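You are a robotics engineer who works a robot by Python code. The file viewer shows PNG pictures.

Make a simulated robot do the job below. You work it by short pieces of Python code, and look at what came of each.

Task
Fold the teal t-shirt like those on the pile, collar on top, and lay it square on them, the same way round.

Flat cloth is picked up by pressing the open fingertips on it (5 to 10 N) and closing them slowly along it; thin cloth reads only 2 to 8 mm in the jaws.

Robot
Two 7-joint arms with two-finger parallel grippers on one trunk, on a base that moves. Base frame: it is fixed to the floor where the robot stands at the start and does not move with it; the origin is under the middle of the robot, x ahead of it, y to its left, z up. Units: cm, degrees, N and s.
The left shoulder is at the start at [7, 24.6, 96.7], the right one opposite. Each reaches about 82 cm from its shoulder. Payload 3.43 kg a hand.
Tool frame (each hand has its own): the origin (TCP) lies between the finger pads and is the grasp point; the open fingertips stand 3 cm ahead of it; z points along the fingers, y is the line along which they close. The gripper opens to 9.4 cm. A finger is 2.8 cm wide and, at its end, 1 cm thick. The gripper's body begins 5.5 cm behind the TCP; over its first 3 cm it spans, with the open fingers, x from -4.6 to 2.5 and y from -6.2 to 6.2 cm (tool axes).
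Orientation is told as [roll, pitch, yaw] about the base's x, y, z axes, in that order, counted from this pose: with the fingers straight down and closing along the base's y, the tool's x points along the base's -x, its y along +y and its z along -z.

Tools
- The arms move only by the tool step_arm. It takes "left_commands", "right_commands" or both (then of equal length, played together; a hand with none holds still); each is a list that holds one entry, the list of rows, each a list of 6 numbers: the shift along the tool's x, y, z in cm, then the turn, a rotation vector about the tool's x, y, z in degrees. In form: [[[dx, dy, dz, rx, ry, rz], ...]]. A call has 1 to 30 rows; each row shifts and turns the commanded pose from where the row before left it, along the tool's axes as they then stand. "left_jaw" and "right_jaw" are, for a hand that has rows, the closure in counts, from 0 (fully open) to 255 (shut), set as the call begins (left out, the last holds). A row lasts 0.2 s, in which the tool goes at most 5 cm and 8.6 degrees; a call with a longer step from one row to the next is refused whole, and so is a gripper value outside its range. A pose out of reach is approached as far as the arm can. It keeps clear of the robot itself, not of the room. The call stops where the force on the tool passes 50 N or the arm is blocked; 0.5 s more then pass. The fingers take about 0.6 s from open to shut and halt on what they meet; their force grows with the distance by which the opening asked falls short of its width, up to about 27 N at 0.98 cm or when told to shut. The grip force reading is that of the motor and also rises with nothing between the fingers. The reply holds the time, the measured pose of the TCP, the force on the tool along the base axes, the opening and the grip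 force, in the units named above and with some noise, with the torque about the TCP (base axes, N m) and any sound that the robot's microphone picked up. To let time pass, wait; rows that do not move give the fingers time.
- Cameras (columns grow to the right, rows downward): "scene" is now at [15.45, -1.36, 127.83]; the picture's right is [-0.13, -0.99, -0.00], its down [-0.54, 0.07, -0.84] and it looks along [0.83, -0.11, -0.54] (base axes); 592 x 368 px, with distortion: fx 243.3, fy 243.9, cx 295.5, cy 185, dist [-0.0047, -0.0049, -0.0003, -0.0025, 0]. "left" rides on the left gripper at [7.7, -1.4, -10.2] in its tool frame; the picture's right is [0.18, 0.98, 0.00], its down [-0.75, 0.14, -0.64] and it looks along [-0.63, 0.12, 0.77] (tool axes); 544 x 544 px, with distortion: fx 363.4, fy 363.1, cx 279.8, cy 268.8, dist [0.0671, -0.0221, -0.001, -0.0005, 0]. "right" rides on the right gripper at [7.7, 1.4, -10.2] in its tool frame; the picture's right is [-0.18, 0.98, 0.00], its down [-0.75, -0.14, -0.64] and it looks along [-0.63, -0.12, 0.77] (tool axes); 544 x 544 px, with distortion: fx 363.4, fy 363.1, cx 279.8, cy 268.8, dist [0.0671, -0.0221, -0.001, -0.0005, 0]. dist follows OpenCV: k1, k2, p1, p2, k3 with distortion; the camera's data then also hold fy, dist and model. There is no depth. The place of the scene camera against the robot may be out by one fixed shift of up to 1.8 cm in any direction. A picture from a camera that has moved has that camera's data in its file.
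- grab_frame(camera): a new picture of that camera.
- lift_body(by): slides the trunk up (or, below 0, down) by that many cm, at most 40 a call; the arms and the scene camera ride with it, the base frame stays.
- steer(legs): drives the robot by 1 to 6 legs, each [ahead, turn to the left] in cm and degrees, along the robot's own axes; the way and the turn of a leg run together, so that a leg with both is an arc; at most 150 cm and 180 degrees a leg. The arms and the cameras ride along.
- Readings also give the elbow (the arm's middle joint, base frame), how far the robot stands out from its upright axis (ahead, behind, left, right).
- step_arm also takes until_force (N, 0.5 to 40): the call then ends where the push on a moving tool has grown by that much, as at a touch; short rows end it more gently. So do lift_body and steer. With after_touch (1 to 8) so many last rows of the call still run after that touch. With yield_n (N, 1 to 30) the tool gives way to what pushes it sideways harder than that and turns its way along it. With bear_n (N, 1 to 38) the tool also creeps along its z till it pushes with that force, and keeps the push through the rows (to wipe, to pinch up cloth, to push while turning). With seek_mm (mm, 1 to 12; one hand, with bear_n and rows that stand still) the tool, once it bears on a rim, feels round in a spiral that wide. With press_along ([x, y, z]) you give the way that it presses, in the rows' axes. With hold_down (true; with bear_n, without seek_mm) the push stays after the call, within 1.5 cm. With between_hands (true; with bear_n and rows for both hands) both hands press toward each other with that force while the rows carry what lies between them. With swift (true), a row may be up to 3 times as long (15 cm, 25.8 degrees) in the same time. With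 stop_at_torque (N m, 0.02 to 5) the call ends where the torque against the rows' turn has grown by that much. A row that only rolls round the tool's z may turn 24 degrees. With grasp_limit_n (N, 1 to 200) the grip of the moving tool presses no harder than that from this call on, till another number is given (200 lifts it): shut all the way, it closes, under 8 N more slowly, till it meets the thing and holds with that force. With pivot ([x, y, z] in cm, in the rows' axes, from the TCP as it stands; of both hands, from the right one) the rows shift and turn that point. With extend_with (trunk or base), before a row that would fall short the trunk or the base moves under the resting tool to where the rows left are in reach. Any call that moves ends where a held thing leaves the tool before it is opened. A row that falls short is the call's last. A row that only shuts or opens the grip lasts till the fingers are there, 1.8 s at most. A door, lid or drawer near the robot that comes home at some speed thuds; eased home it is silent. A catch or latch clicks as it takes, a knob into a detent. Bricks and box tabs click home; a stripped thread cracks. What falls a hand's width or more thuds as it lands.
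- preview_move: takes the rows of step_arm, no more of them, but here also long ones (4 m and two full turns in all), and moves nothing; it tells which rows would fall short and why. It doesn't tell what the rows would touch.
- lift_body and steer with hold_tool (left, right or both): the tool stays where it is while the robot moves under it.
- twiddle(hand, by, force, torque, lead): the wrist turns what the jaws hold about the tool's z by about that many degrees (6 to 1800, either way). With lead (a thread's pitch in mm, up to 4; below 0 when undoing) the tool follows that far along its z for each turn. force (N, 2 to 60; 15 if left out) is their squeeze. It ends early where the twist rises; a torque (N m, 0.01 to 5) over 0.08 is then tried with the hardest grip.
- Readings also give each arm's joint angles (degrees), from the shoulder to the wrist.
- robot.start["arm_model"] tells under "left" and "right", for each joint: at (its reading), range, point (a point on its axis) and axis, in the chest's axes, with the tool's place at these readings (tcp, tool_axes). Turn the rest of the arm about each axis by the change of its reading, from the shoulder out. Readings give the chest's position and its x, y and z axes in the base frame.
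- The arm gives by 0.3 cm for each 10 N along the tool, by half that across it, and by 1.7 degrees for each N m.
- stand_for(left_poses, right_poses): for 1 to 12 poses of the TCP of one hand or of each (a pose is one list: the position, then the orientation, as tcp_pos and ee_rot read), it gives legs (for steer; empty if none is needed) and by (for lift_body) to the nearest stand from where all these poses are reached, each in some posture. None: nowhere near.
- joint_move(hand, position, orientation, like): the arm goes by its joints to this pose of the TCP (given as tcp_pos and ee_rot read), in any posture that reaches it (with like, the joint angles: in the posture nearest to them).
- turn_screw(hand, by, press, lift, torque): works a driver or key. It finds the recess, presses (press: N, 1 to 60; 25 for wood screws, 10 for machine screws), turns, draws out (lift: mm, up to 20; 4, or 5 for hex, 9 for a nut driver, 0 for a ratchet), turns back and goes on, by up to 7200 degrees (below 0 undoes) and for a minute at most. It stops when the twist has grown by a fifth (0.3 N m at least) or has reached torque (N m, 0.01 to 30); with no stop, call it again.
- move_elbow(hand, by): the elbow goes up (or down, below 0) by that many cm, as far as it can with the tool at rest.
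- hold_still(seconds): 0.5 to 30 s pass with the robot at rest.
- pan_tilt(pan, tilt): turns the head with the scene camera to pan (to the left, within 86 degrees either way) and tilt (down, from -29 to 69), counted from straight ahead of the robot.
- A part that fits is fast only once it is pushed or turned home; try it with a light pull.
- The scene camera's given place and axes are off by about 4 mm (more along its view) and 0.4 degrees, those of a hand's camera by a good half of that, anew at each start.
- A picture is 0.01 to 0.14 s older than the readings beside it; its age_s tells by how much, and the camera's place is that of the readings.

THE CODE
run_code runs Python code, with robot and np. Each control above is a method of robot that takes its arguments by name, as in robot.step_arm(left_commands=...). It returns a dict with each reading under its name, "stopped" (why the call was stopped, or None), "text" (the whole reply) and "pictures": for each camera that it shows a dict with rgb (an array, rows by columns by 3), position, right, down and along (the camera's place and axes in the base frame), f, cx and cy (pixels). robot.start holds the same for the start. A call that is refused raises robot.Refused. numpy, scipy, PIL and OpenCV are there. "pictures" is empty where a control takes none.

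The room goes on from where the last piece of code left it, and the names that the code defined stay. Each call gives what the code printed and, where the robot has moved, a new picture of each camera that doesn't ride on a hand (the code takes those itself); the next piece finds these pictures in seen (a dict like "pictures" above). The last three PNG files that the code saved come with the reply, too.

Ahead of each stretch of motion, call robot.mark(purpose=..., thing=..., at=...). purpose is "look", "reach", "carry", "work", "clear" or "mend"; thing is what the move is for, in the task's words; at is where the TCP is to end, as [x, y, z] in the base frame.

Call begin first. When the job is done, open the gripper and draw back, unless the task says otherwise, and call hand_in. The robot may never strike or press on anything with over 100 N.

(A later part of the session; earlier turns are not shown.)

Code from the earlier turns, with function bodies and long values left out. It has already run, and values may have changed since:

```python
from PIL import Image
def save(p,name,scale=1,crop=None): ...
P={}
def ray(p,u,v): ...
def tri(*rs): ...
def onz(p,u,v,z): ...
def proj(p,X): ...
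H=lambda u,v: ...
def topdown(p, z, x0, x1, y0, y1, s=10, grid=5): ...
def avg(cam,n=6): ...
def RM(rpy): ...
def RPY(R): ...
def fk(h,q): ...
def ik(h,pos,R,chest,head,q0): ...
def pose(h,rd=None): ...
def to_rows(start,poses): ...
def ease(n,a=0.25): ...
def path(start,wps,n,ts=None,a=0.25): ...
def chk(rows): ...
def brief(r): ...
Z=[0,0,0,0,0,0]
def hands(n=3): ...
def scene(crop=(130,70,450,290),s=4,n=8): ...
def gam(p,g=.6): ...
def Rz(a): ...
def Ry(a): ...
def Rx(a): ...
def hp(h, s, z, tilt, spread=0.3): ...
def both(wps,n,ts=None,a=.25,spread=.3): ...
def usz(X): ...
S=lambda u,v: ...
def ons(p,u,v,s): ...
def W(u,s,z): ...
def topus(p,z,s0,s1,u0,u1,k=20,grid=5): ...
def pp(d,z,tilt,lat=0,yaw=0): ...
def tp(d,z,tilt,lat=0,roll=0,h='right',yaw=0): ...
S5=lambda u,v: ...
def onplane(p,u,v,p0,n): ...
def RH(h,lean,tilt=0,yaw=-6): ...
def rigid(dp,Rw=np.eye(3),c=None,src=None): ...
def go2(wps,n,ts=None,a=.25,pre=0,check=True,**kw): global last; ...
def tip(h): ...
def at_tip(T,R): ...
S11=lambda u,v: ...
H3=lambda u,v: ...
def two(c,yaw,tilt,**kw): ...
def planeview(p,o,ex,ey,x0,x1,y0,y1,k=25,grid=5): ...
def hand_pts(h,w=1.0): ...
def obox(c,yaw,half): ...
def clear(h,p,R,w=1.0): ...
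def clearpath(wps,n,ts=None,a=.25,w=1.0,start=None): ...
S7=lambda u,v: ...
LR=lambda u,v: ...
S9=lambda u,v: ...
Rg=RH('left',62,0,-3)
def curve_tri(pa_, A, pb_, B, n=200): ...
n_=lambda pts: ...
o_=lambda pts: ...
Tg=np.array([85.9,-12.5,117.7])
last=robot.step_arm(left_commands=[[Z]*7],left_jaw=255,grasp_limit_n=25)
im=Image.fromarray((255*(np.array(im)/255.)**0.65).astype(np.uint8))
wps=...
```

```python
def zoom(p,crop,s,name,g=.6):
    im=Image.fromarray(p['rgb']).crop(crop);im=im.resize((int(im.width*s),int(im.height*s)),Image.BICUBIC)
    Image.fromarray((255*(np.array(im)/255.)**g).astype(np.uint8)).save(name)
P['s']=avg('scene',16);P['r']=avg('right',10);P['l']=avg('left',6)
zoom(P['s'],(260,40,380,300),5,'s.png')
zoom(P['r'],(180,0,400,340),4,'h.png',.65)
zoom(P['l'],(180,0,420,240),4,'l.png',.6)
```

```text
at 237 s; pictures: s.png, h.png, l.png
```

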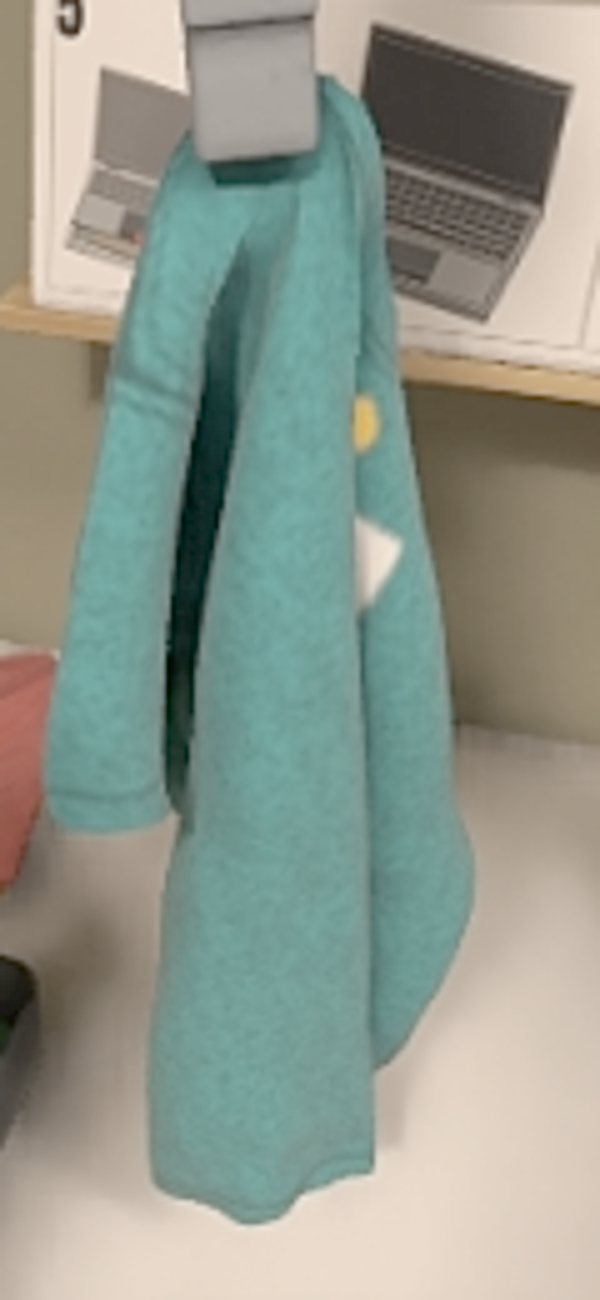

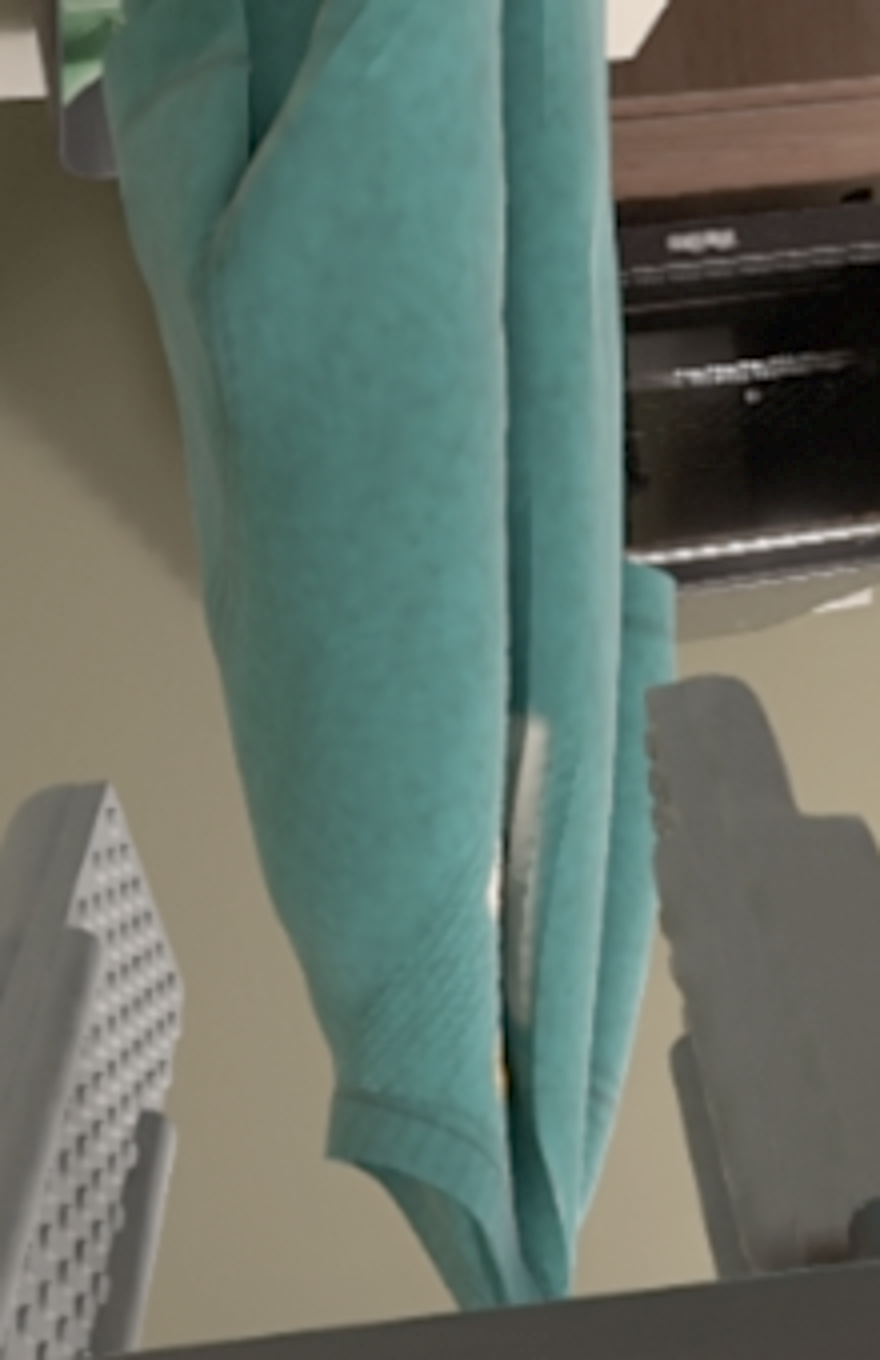

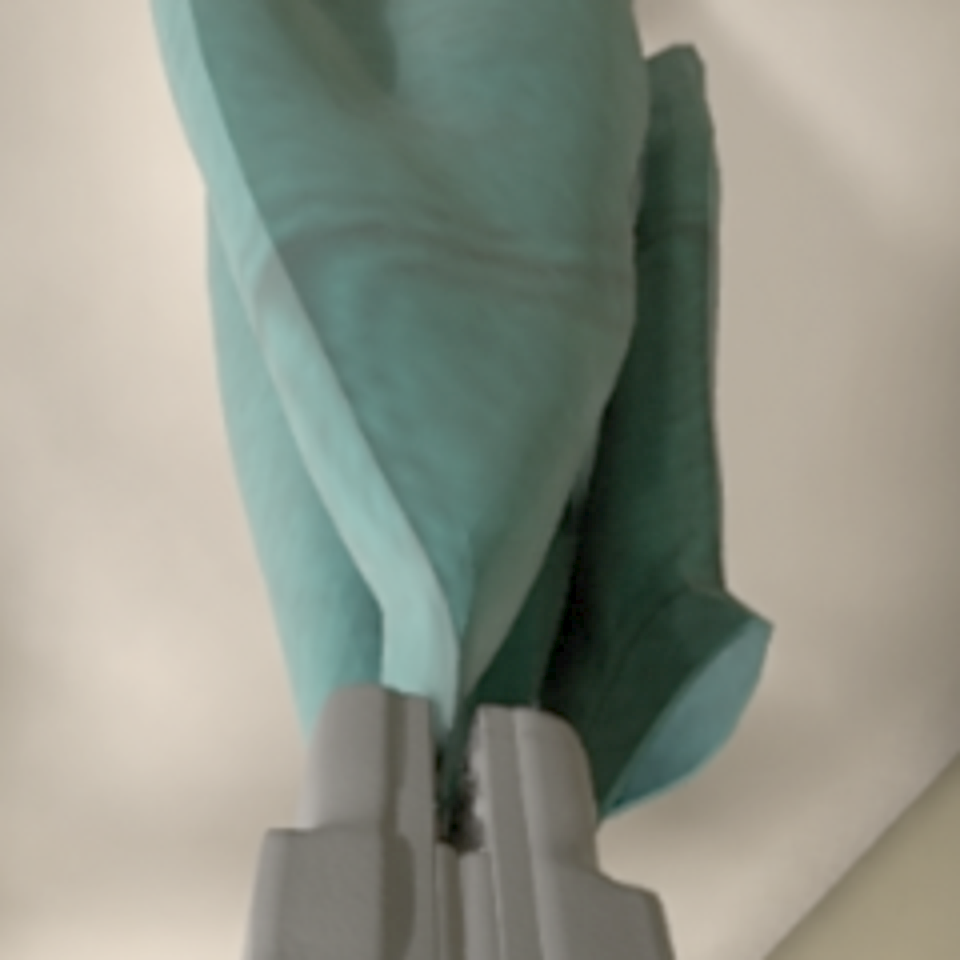

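```python
r_=lambda u,v:ray(P['r'],180+u/4,v/4)
l_=lambda u,v:ray(P['l'],180+u/4,v/4)
s_=lambda u,v:ray(P['s'],260+u/5,40+v/5)
print('neck tip A',tri(r_(328,1155),l_(772,628)))
print('band end',tri(r_(333,1088),l_(722,590)))
print('seam',tri(r_(208,600),l_(716,220)))
print('print corner',tri(r_(492,880),s_(402,545)))
print('band front',tri(r_(490,1165),s_(385,345)))
curve_tri(P['l'],[(180+u/4,v/4) for u,v in [(720,500),(716,400),(716,300),(718,220),(712,130),(700,50)]],P['r'],[(180+u/4,v/4) for u,v in [(333,1088),(300,980),(262,870),(230,730),(205,600),(185,440),(160,320),(120,190),(105,60)]])
print(last['text'])
```

```text
neck tip A (array([ 88.87,  -2.03, 127.48]), [np.float64(0.04290135048365426), np.float64(0.042901350483656404)])
band end (array([ 88.49,  -2.39, 125.79]), [np.float64(0.049603764027034404), np.float64(0.049603764027035605)])
seam (array([ 89.66,  -0.99, 113.71]), [np.float64(0.05822732516162793), np.float64(0.05822732516160822)])
print corner (array([ 83.78,  -6.95, 121.34]), [np.float64(0.1962977749661656), np.float64(0.1962977749661422)])
band front (array([ 84.67,  -5.89, 127.42]), [np.float64(0.01839464182291527), np.float64(0.018394641822881155)])
[360. 125.] [ 88.8  -2.2 123.2] 0.0 0.92
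[359. 100.] [ 89.4  -2.3 119. ] 0.01 2.37
[359.  75.] [ 89.6  -1.7 115.7] 0.01 3.38
[359.5  55. ] [ 89.7  -1.1 113.2] 0.0 4.14
[358.   32.5] [ 89.7  -0.3 110.3] 0.0 4.9
[355.   12.5] [ 90.2  -0.1 104. ] 0.01 7.12
t: 236.2
left_tcp_pos: [84.13, -2.25, 135.64]
left_ee_rot: [0.2, -5.3, -89.7]
left_ft_force: [0.3, 0.0, -0.9]
left_torque: [-0.01, 0.07, 0.0]
left_width: 0.32
left_grip_force: 26.3
left_joint angles: [147.9, -14.7, 44.1, 24.5, 64.6, -164.5, 25.4]
left_elbow: [62.3, 15.6, 134.5]
right_tcp_pos: [84.03, -24.75, 121.52]
right_ee_rot: [-0.7, -59.6, 90.5]
right_ft_force: [-0.4, 0.2, 2.2]
right_torque: [-0.3, -0.06, -0.04]
right_width: 5.31
right_grip_force: 0.2
right_joint angles: [127.8, 71.9, 75.4, 95.6, 6.6, -97.5, -31.1]
right_elbow: [54.19, -50.8, 119.0]
left joints allow a turn about the tool's z of: [190.0, -10.0]
right joints allow a turn about the tool's z of: [230.0, -150.0]
trunk travel left (down, up): [-70.4, 13.6]
robot x, y, heading: [38.79, 0.65, -1.2]
stands out: [52.0, 27.0, 31.0, 58.0]
chest position: [38.62, 0.74, 112.39]
chest axes: [[0.9998, -0.0222, -0.0003], [0.0222, 0.9998, 0.0005], [0.0003, -0.0005, 1.0]]
head pan, tilt: [0.0, 42.0]
at 237 s; pictures: none, as the robot has not moved
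```

```python
th=-138
g_=tip('left');print(g_)
Tl=np.array([84.0,-3.0,132.0])
seamA=Tl+Rz(th)@(np.array([89.66,-.99,113.71])-g_);print(seamA)
RlP=RH('left',5,0,0);
wps=[{'left':at_tip(Tl,Rz(th)@RH('left',0,0,0)),'right':at_tip(seamA+[0,-8,3.0],RH('right',68,0,0))}]
clearpath(wps,24,w=4)
go2(wps,24,check=False)
```

```text
[ 84.14  -2.53 132.65]
[ 80.93  -7.83 113.06]
left {'shelf': np.float64(27.1), 'poster': np.float64(15.7), 'wall': np.float64(23.7), 'tray': np.float64(41.5), 'pile': np.float64(45.8), 'table': np.float64(46.8)}
right {'shelf': np.float64(12.5), 'poster': np.float64(11.5), 'wall': np.float64(15.9), 'tray': np.float64(33.4), 'pile': np.float64(38.9), 'table': np.float64(26.3)}
left hand would fall short: row 3, 5, 6, 7, 8, 9, 10, 11, 12, 13, 14, 15, 16, 17, 18, 19, 21 (row 3: the arm would meet the robot's body; short by 0.0 cm and 3.0 degrees; the last pose is in reach with the trunk moved by 10.0 cm; with extend_with the robot looks for a place from which the rows are in reach) [(np.float64(0.06), np.float64(7.69)), (np.float64(0.45), np.float64(0.47))]
at 237 s; pictures: scene
```

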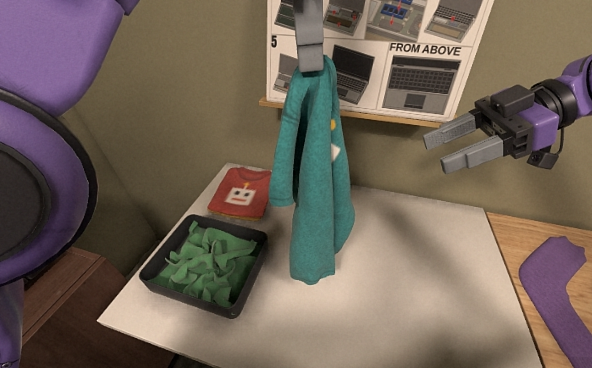

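```python
robot.mark(purpose='reach',thing='teal t-shirt (other shoulder)',at=list(map(float,wps[-1]['right'][0])))
last=robot.lift_body(by=12.5,hold_tool='both');brief(last)
ok=go2(wps,24,right_jaw=140)
hands(3);scene((230,40,480,360),3.5,6)
```

```text
t 239.3 stopped: None
left [84.1, -2.23, 135.57] [0.2, -5.3, -89.7] F [-0.5, 0.1, -0.7] w 0.32 g 27.3 q [162.1, -8.0, 34.7, 69.9, 33.9, -106.0, -19.6]
right [83.99, -24.69, 121.52] [-0.6, -59.6, 90.4] F [0.5, 0.4, 1.4] w 5.31 g 0.0 q [117.3, 78.7, 70.1, 104.8, -2.8, -85.5, -47.8]
every row is in reach [(np.float64(0.05), np.float64(7.69)), (np.float64(0.45), np.float64(0.47))]
t 244.3 stopped: None
left [84.07, -2.98, 135.14] [-0.2, -0.2, 132.0] F [0.2, -0.1, 0.3] w 0.31 g 26.7 q [140.1, 3.6, 70.5, 65.9, 3.8, -123.4, -126.4]
right [80.9, -18.59, 117.2] [0.5, -68.2, 89.4] F [0.3, -0.1, 1.9] w 4.21 g 0.1 q [111.2, 81.2, 66.5, 116.9, -3.5, -67.3, -61.4]
at 244 s; pictures: scene, h.png, s.png
```

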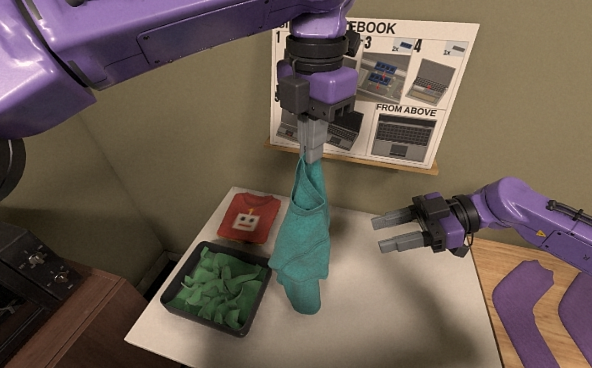

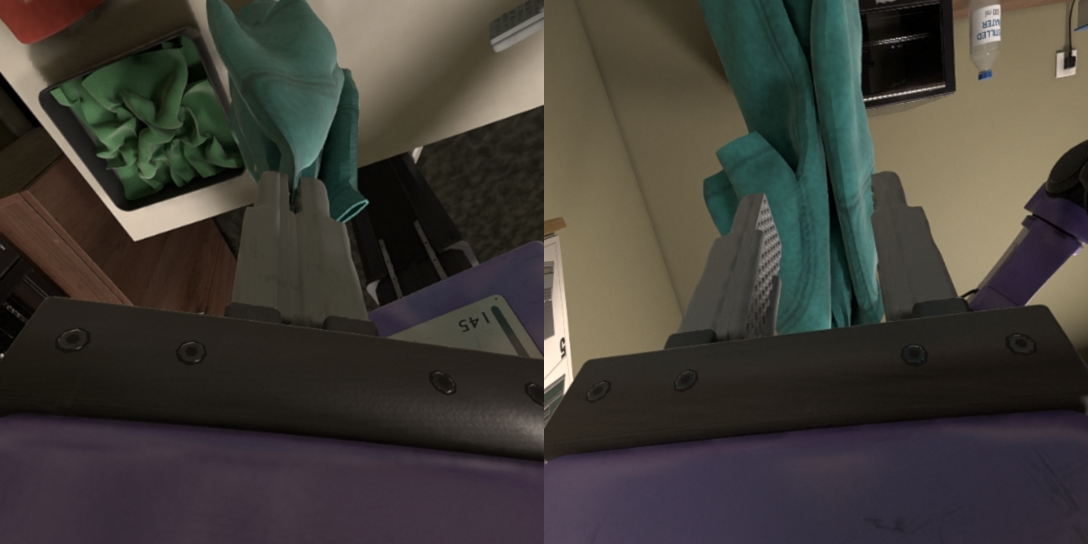

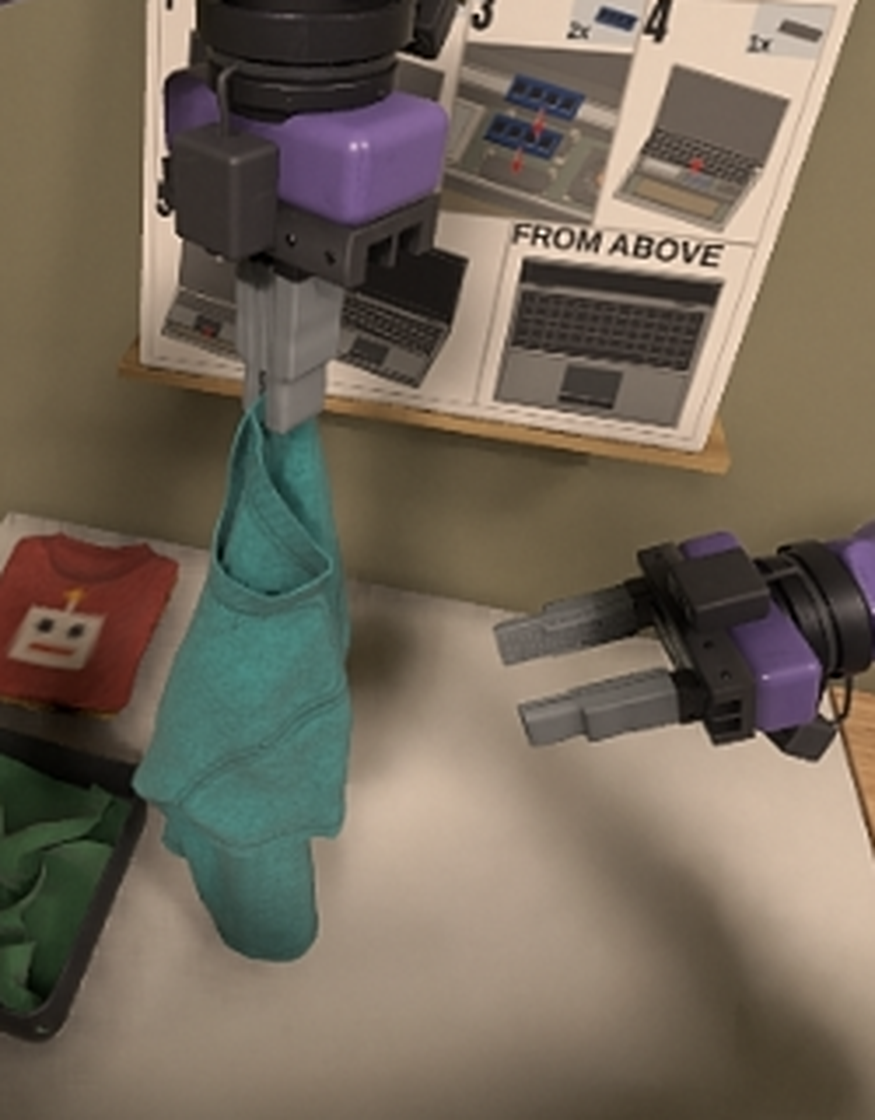

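```python
P['s']=avg('scene',16);P['r']=avg('right',10);P['l']=avg('left',6)
zoom(P['s'],(255,140,355,330),6,'s.png')
zoom(P['r'],(150,0,400,340),4,'h.png',.65)
zoom(P['l'],(180,0,420,240),4,'l.png',.6)
```

```text
at 244 s; pictures: s.png, h.png, l.png
```

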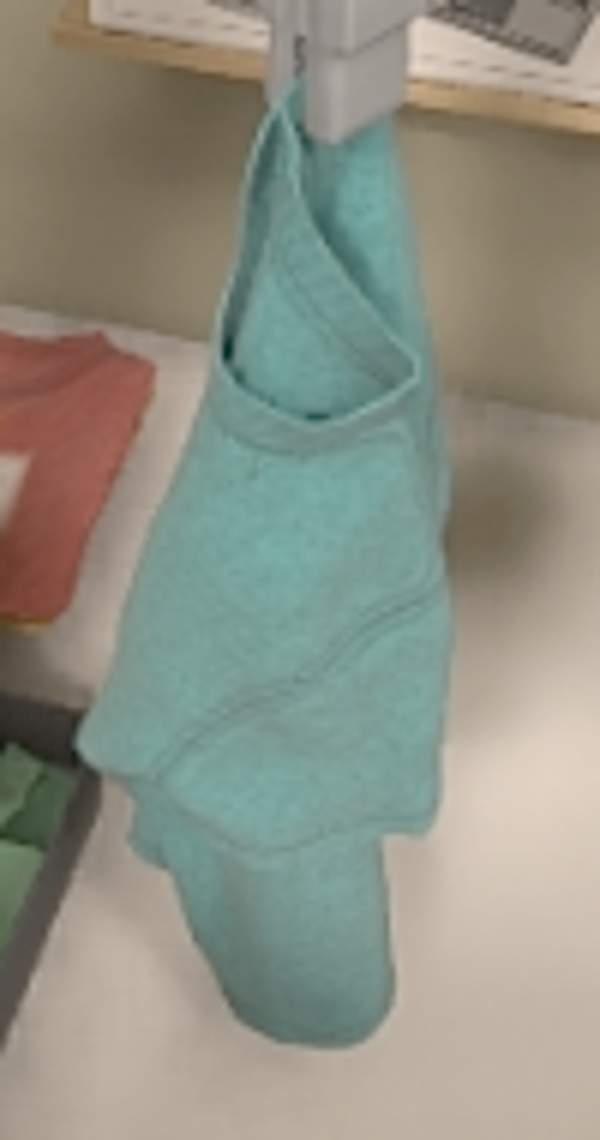

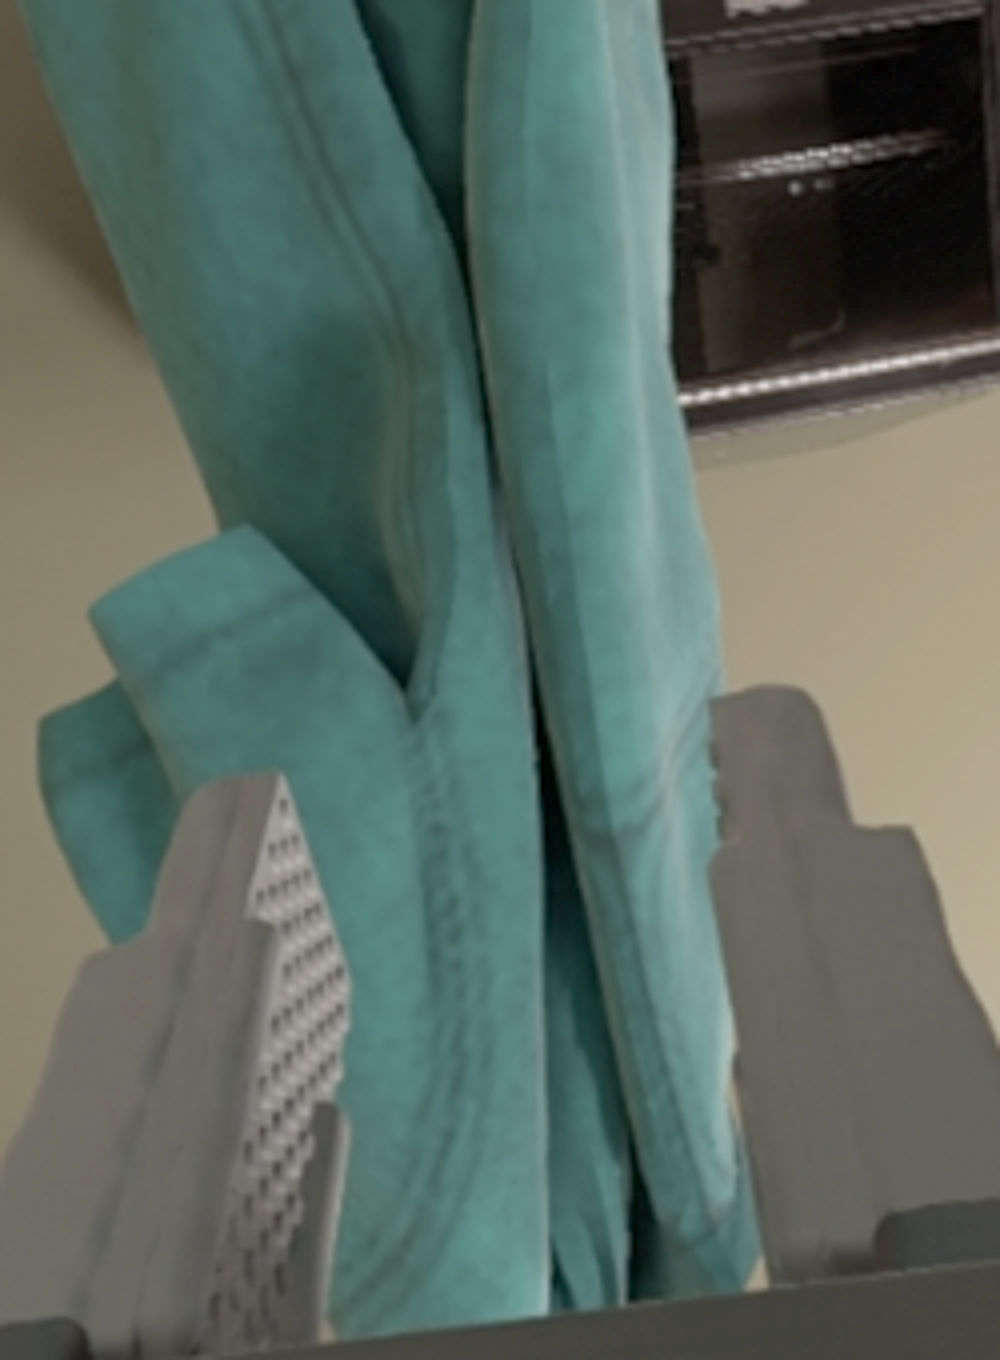

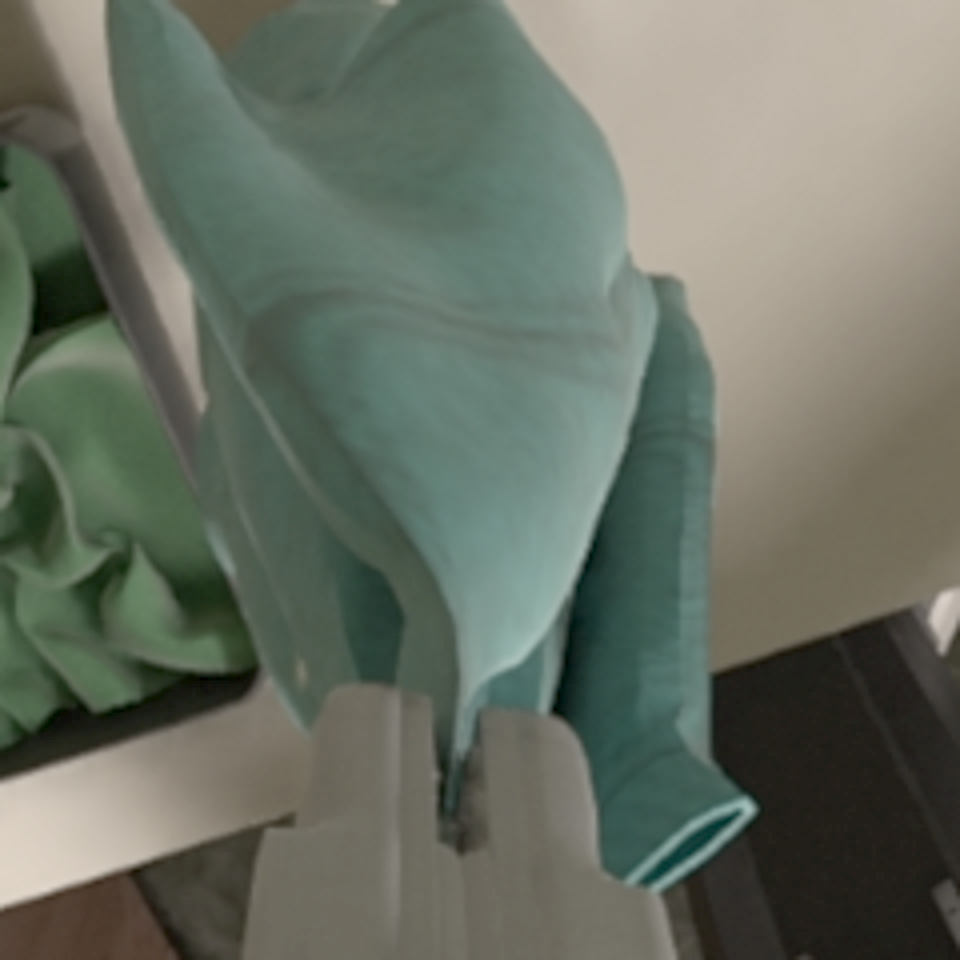

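```python
r_=lambda u,v:ray(P['r'],150+u/4,v/4)
l_=lambda u,v:ray(P['l'],180+u/4,v/4)
s_=lambda u,v:ray(P['s'],255+u/6,140+v/6)
print('seam',tri(r_(612,835),l_(700,430),s_(443,590)), tri(r_(612,835),l_(700,430)))
print('neck tip',tri(l_(755,805),s_(420,368)))
print('band end',tri(r_(690,1215),l_(682,738)))
print('seam front',tri(r_(700,700),s_(330,660)))
print('behind (B back fold)')
curve_tri(P['l'],[(180+u/4,v/4) for u,v in [(560,615),(600,510),(635,400),(655,300)]],P['r'],[(150+u/4,v/4) for u,v in [(548,1300),(545,1000),(540,800),(525,620),(495,480),(460,280)]])
for X in [(80.5,-7.6,114),(82,-7.6,114),(83,-7.6,114),(80,-5.5,114),(83,-5.5,114)]:
    print(X,(proj(P['r'],X)-[150,0])*4,(proj(P['l'],X)-[180,0])*4)
```

```text
seam (array([ 80.17,  -6.7 , 117.36]), [np.float64(0.32603491005181334), np.float64(0.4159796105114072), np.float64(0.5309323645534081)]) (array([ 80.33,  -7.08, 117.58]), [np.float64(0.1349696626961819), np.float64(0.13496966269617863)])
neck tip (array([ 79.32,  -5.11, 127.45]), [np.float64(0.44033420096027165), np.float64(0.44033420096026926)])
band end (array([ 79.83,  -4.96, 125.51]), [np.float64(0.1309284830701886), np.float64(0.13092848307023316)])
seam front (array([ 78.3 ,  -2.75, 116.09]), [np.float64(0.06339772352705894), np.float64(0.06339772352704047)])
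behind (B back fold)
[320.  153.8] [ 83.   -4.8 126.9] 0.03 0.0
[330.  127.5] [ 82.3  -5.5 122.9] 0.0 0.6
[338.8 100. ] [ 81.3  -6.4 116.5] 0.0 2.16
[343.8  75. ] [ 81.1  -7.4 111.5] 0.0 4.22
(80.5, -7.6, 114) [[555.19 606.48]] [[695.8  352.76]]
(82, -7.6, 114) [[458.43 624.83]] [[656.54 283.65]]
(83, -7.6, 114) [[394.78 636.76]] [[629.09 235.16]]
(80, -5.5, 114) [[590.83 598.82]] [[617.05 444.25]]
(83, -5.5, 114) [[413.43 632.46]] [[535.06 313.02]]
at 244 s; pictures: none, as the robot has not moved
```

```python
for u,v in [(620,1100),(547,1100),(600,1000),(546,1000),(572,850),(543,850)]:
    print(u,v,[np.round(onplane(P['r'],150+u/4,v/4,np.array([0,y,0]),np.array([0,1,0])),2) for y in (-6.5,-5,-3.5)])
Rr=RH('right',68,0,8)
lat=Rz(8)@np.array([1,0,0])
gapx=np.array([80.95,-5.8,121.3])
Te=gapx-2.1*lat+2.3*Rr[:,2]     # fingertips when in
print(Te,Rr[:,1])
go2([{'right':at_tip(Te-4.5*Rr[:,2],Rr)}],7)
P['r']=avg('right',8);zoom(P['r'],(150,0,400,340),4,'h.png',.65)
P['l']=avg('left',6);zoom(P['l'],(180,0,440,260),4,'l.png',.6)
for d in [0,1,2.2,3.5,4.5]:
    X=tip('right')+2.1*lat+d*Rr[:,2];print(d,X,(proj(P['r'],X)-[150,0])*4,(proj(P['l'],X)-[180,0])*4)
```

```text
620 1100 [array([ 80.82,  -6.5 , 122.37]), array([ 80.9,  -5. , 122.9]), array([ 80.99,  -3.5 , 123.42])]
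547 1100 [array([ 82.1 ,  -6.5 , 122.17]), array([ 82.26,  -5.  , 122.69]), array([ 82.43,  -3.5 , 123.2 ])]
600 1000 [array([ 80.87,  -6.5 , 120.5 ]), array([ 80.96,  -5.  , 120.91]), array([ 81.05,  -3.5 , 121.32])]
546 1000 [array([ 81.8 ,  -6.5 , 120.35]), array([ 81.95,  -5.  , 120.75]), array([ 82.09,  -3.5 , 121.15])]
572 850 [array([ 80.92,  -6.5 , 117.85]), array([ 81.01,  -5.  , 118.1 ]), array([ 81.11,  -3.5 , 118.34])]
543 850 [array([ 81.4 ,  -6.5 , 117.77]), array([ 81.52,  -5.  , 118.01]), array([ 81.65,  -3.5 , 118.25])]
[ 78.57  -3.98 120.44] [-0.99 -0.14  0.  ]
every row is in reach [(np.float64(1.87), np.float64(1.54))]
t 246.2 stopped: None
left [84.07, -2.97, 135.13] [-0.2, -0.3, 131.9] F [0.0, 0.1, 0.1] w 0.31 g 27.1 q [140.1, 3.6, 70.5, 65.8, 3.9, -123.6, -126.4]
right [79.51, -10.85, 123.2] [0.1, -67.9, 98.2] F [-0.6, 0.0, 1.2] w 4.21 g 0.1 q [116.1, 68.8, 70.4, 117.5, 1.0, -65.3, -55.9]
0 [ 81.19  -7.81 122.07] [[315.68 865.33]] [[762.84 451.45]]
1 [ 81.06  -6.89 121.7 ] [[324.61 817.11]] [[709.36 488.62]]
2.2 [ 80.9   -5.79 121.25] [[334.24 764.86]] [[649.71 530.  ]]
3.5 [ 80.74  -4.59 120.76] [[343.55 714.13]] [[590.03 571.31]]
4.5 [ 80.61  -3.68 120.39] [[350.04 678.69]] [[547.23 600.88]]
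at 246 s; pictures: scene, h.png, l.png
```

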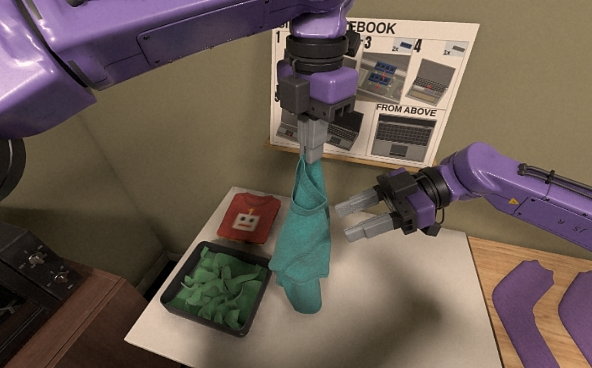

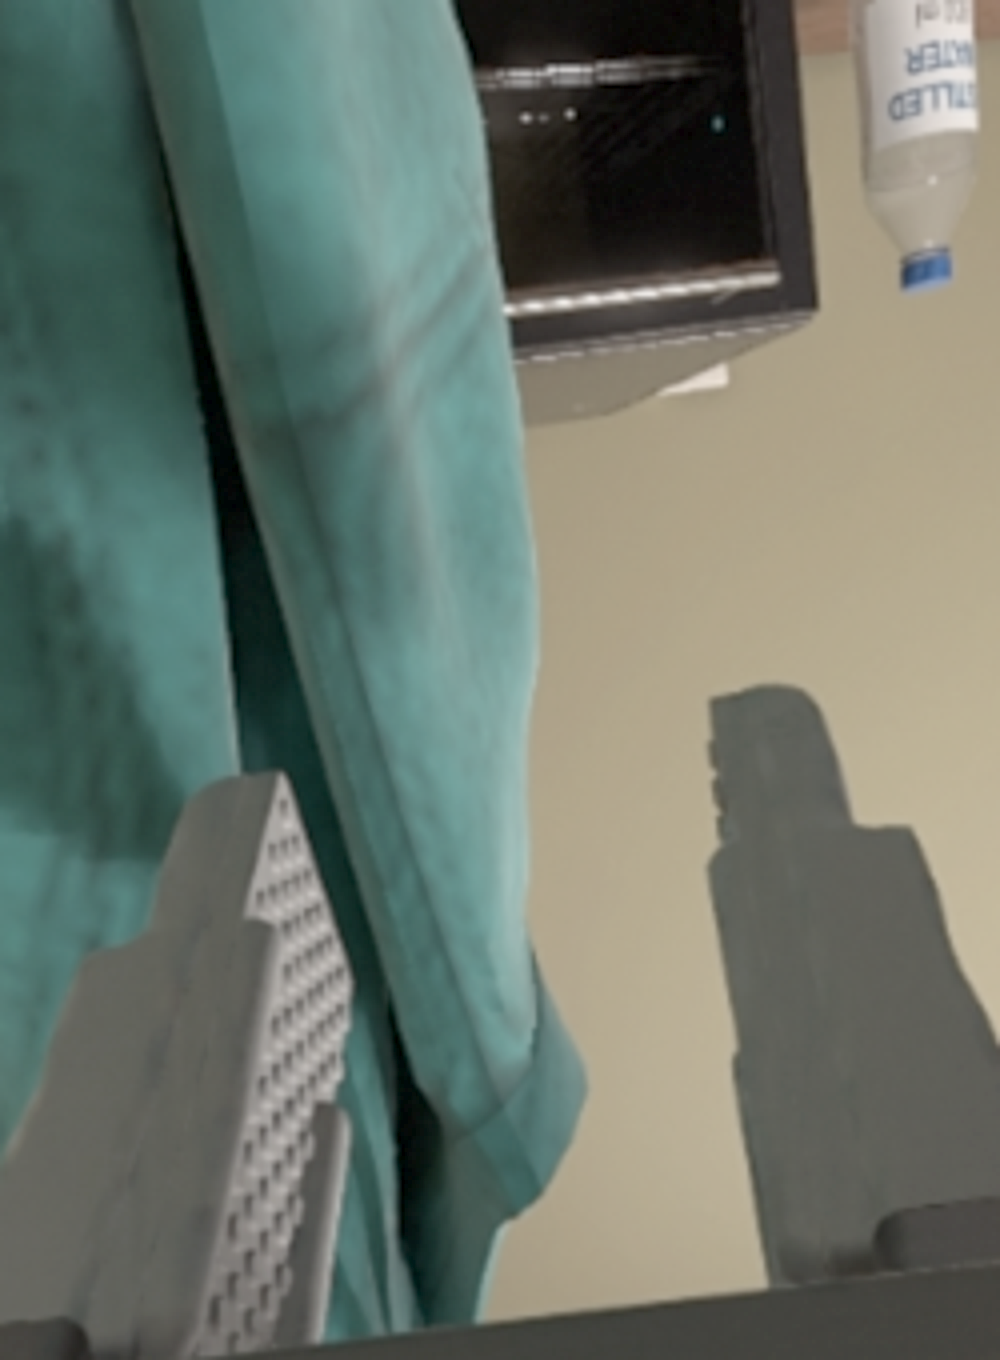

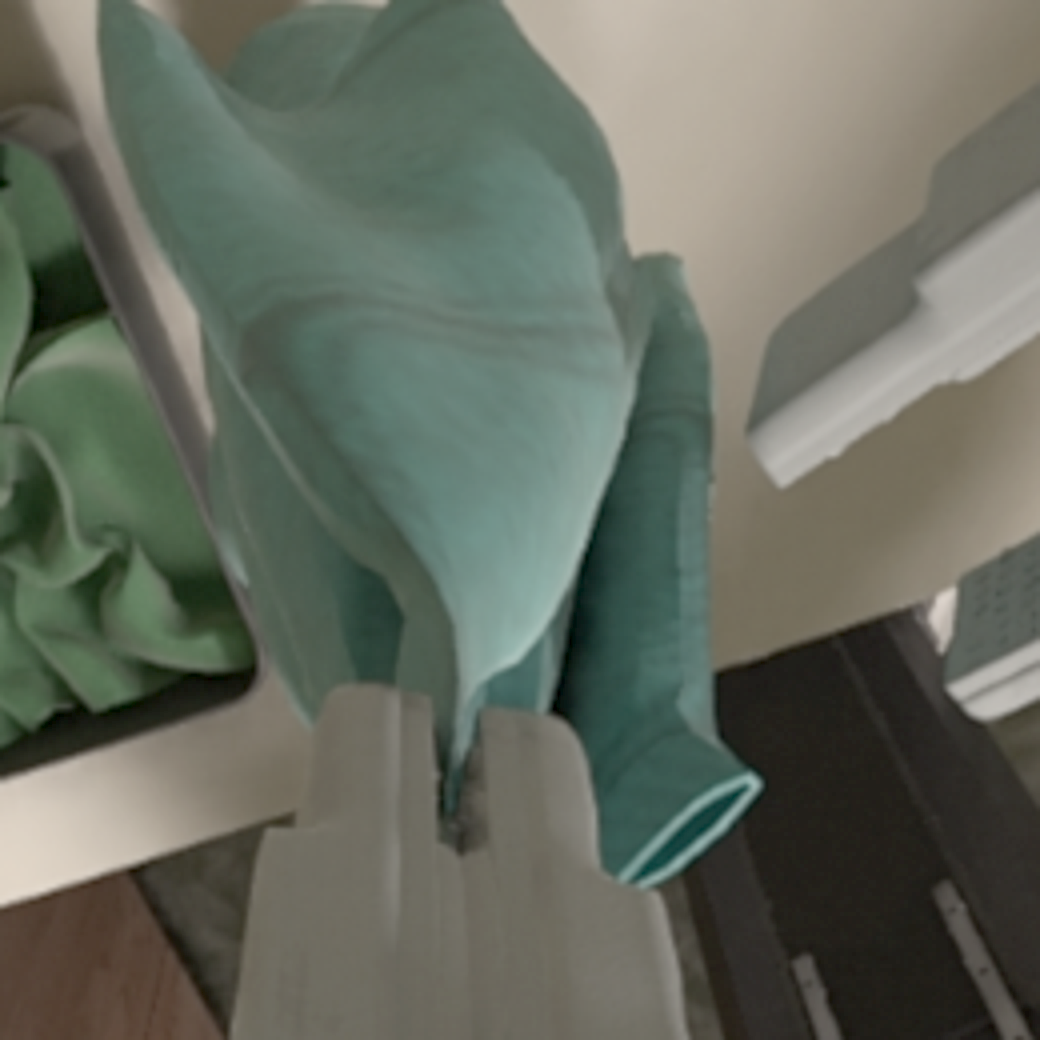

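```python
t0=tip('right')
w1=t0+0.5*lat+1.2*Rr[:,2]
w2=t0+0.45*lat+4.2*Rr[:,2]+[0,0,-0.4]
w3=np.array([w2[0]-0.3,-4.5,116.2])
print(w1,w2,w3)
robot.mark(purpose='reach',thing='teal t-shirt (other shoulder)',at=list(map(float,at_tip(w3,Rr)[0])))
go2([{'right':at_tip(w,Rr)} for w in (w1,w2,w3)],10)
P['r']=avg('right',6);zoom(P['r'],(150,0,400,340),3,'h.png',.65)
P['l']=avg('left',6);zoom(P['l'],(180,0,440,260),3,'l.png',.6)
```

```text
[ 79.45  -6.93 121.62] [ 79.01  -4.18 120.1 ] [ 78.71  -4.5  116.2 ]
every row is in reach [(np.float64(1.34), np.float64(0.16))]
t 248.7 stopped: None
left [84.06, -3.0, 135.14] [-0.2, -0.3, 131.9] F [0.0, 0.4, 0.1] w 0.31 g 26.6 q [140.0, 3.7, 70.5, 66.1, 3.6, -123.3, -126.5]
right [79.13, -7.26, 117.42] [-0.1, -68.1, 97.9] F [-1.3, -0.7, 1.0] w 4.21 g 0.0 q [107.5, 64.8, 70.0, 120.2, -5.2, -53.5, -64.2]
at 249 s; pictures: scene, h.png, l.png
```

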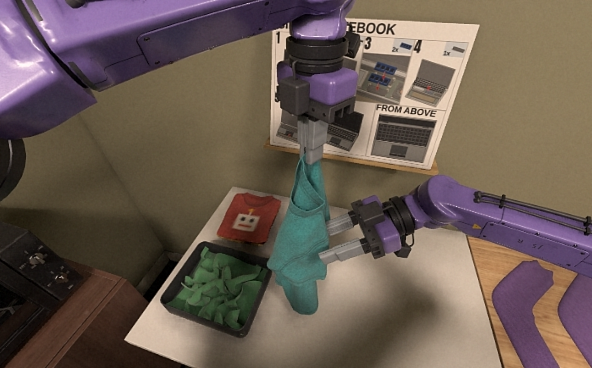

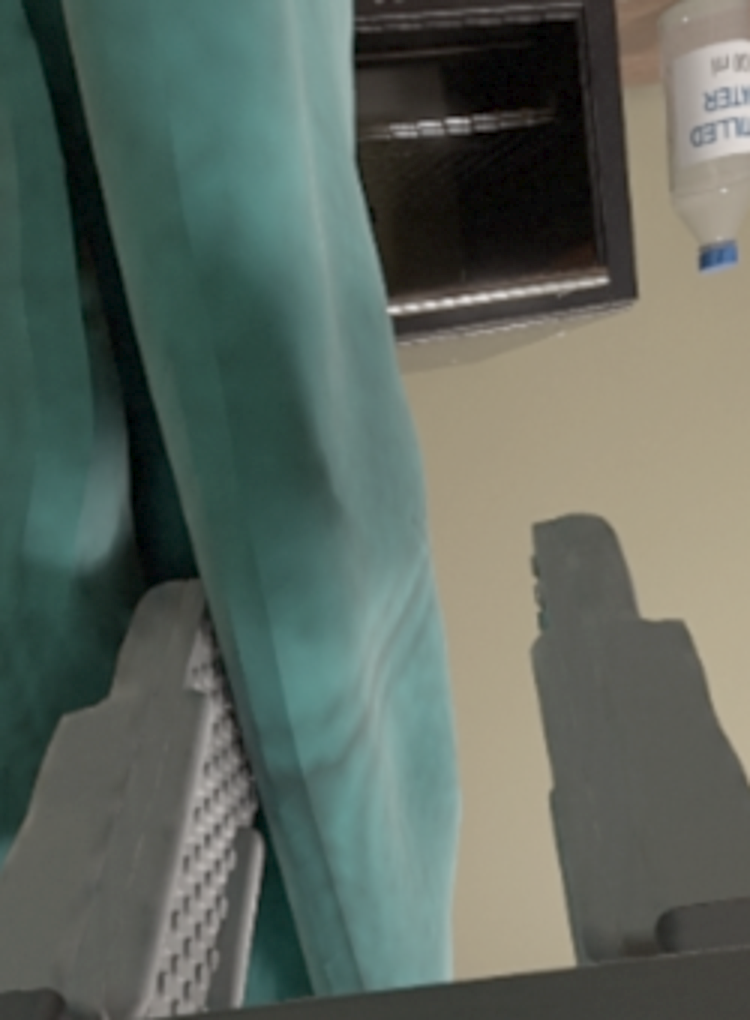

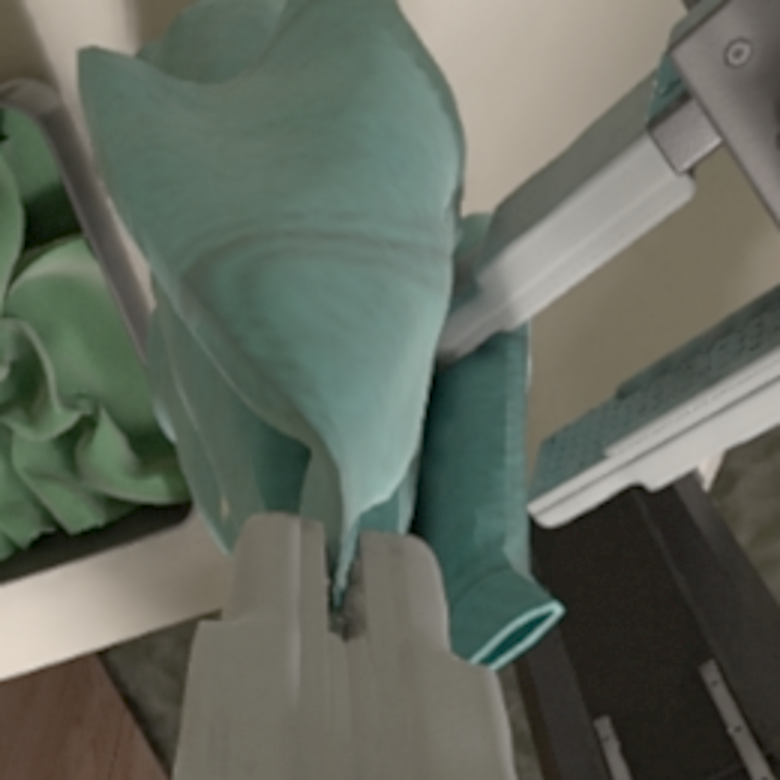

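```python
last=robot.step_arm(right_commands=[[Z]*6],right_jaw=255,grasp_limit_n=25);brief(last)
P['r']=avg('right',4);zoom(P['r'],(150,0,400,340),2.5,'h.png',.65)
P['s']=avg('scene',10)
Image.fromarray(topdown(gam(P['s'],.8),85.2,40,125,-65,40,s=9)).save('s.png')
print(last['text'])
```

```text
t 250.8 stopped: None
left [84.06, -3.0, 135.13] [-0.2, -0.3, 131.9] F [-0.4, 0.4, -0.1] w 0.31 g 26.7 q [140.0, 3.7, 70.5, 66.1, 3.6, -123.3, -126.5]
right [79.13, -7.28, 117.39] [-0.1, -68.1, 97.9] F [-0.9, -0.5, 1.3] w 0.25 g 27.4 q [107.5, 64.8, 70.0, 120.2, -5.2, -53.6, -64.3]
t: 250.8
left_tcp_pos: [84.06, -3.0, 135.13]
left_ee_rot: [-0.2, -0.3, 131.9]
left_ft_force: [-0.4, 0.4, -0.1]
left_mean force: [-0.15, 0.26, 0.0]
left_torque: [-0.06, -0.03, 0.04]
left_width: 0.31
left_grip_force: 26.7
left_joint angles: [140.0, 3.7, 70.5, 66.1, 3.6, -123.3, -126.5]
left_elbow: [65.5, 23.9, 146.7]
right_tcp_pos: [79.13, -7.28, 117.39]
right_ee_rot: [-0.1, -68.1, 97.9]
right_ft_force: [-0.9, -0.5, 1.3]
right_mean force: [-0.72, -0.52, 1.13]
right_torque: [-0.15, -0.11, -0.09]
right_width: 0.25
right_grip_force: 27.4
right_joint angles: [107.5, 64.8, 70.0, 120.2, -5.2, -53.6, -64.3]
right_elbow: [59.0, -49.3, 128.5]
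right joints allow a turn about the tool's z of: [280.0, -120.0]
trunk travel left (down, up): [-82.9, 1.1]
robot x, y, heading: [38.79, 0.65, -1.2]
stands out: [54.0, 27.0, 31.0, 57.0]
chest position: [38.61, 0.78, 125.0]
chest axes: [[0.9998, -0.0222, -0.0002], [0.0222, 0.9998, 0.0001], [0.0002, -0.0001, 1.0]]
head pan, tilt: [0.0, 42.0]
at 252 s; pictures: scene, h.png, s.png
```

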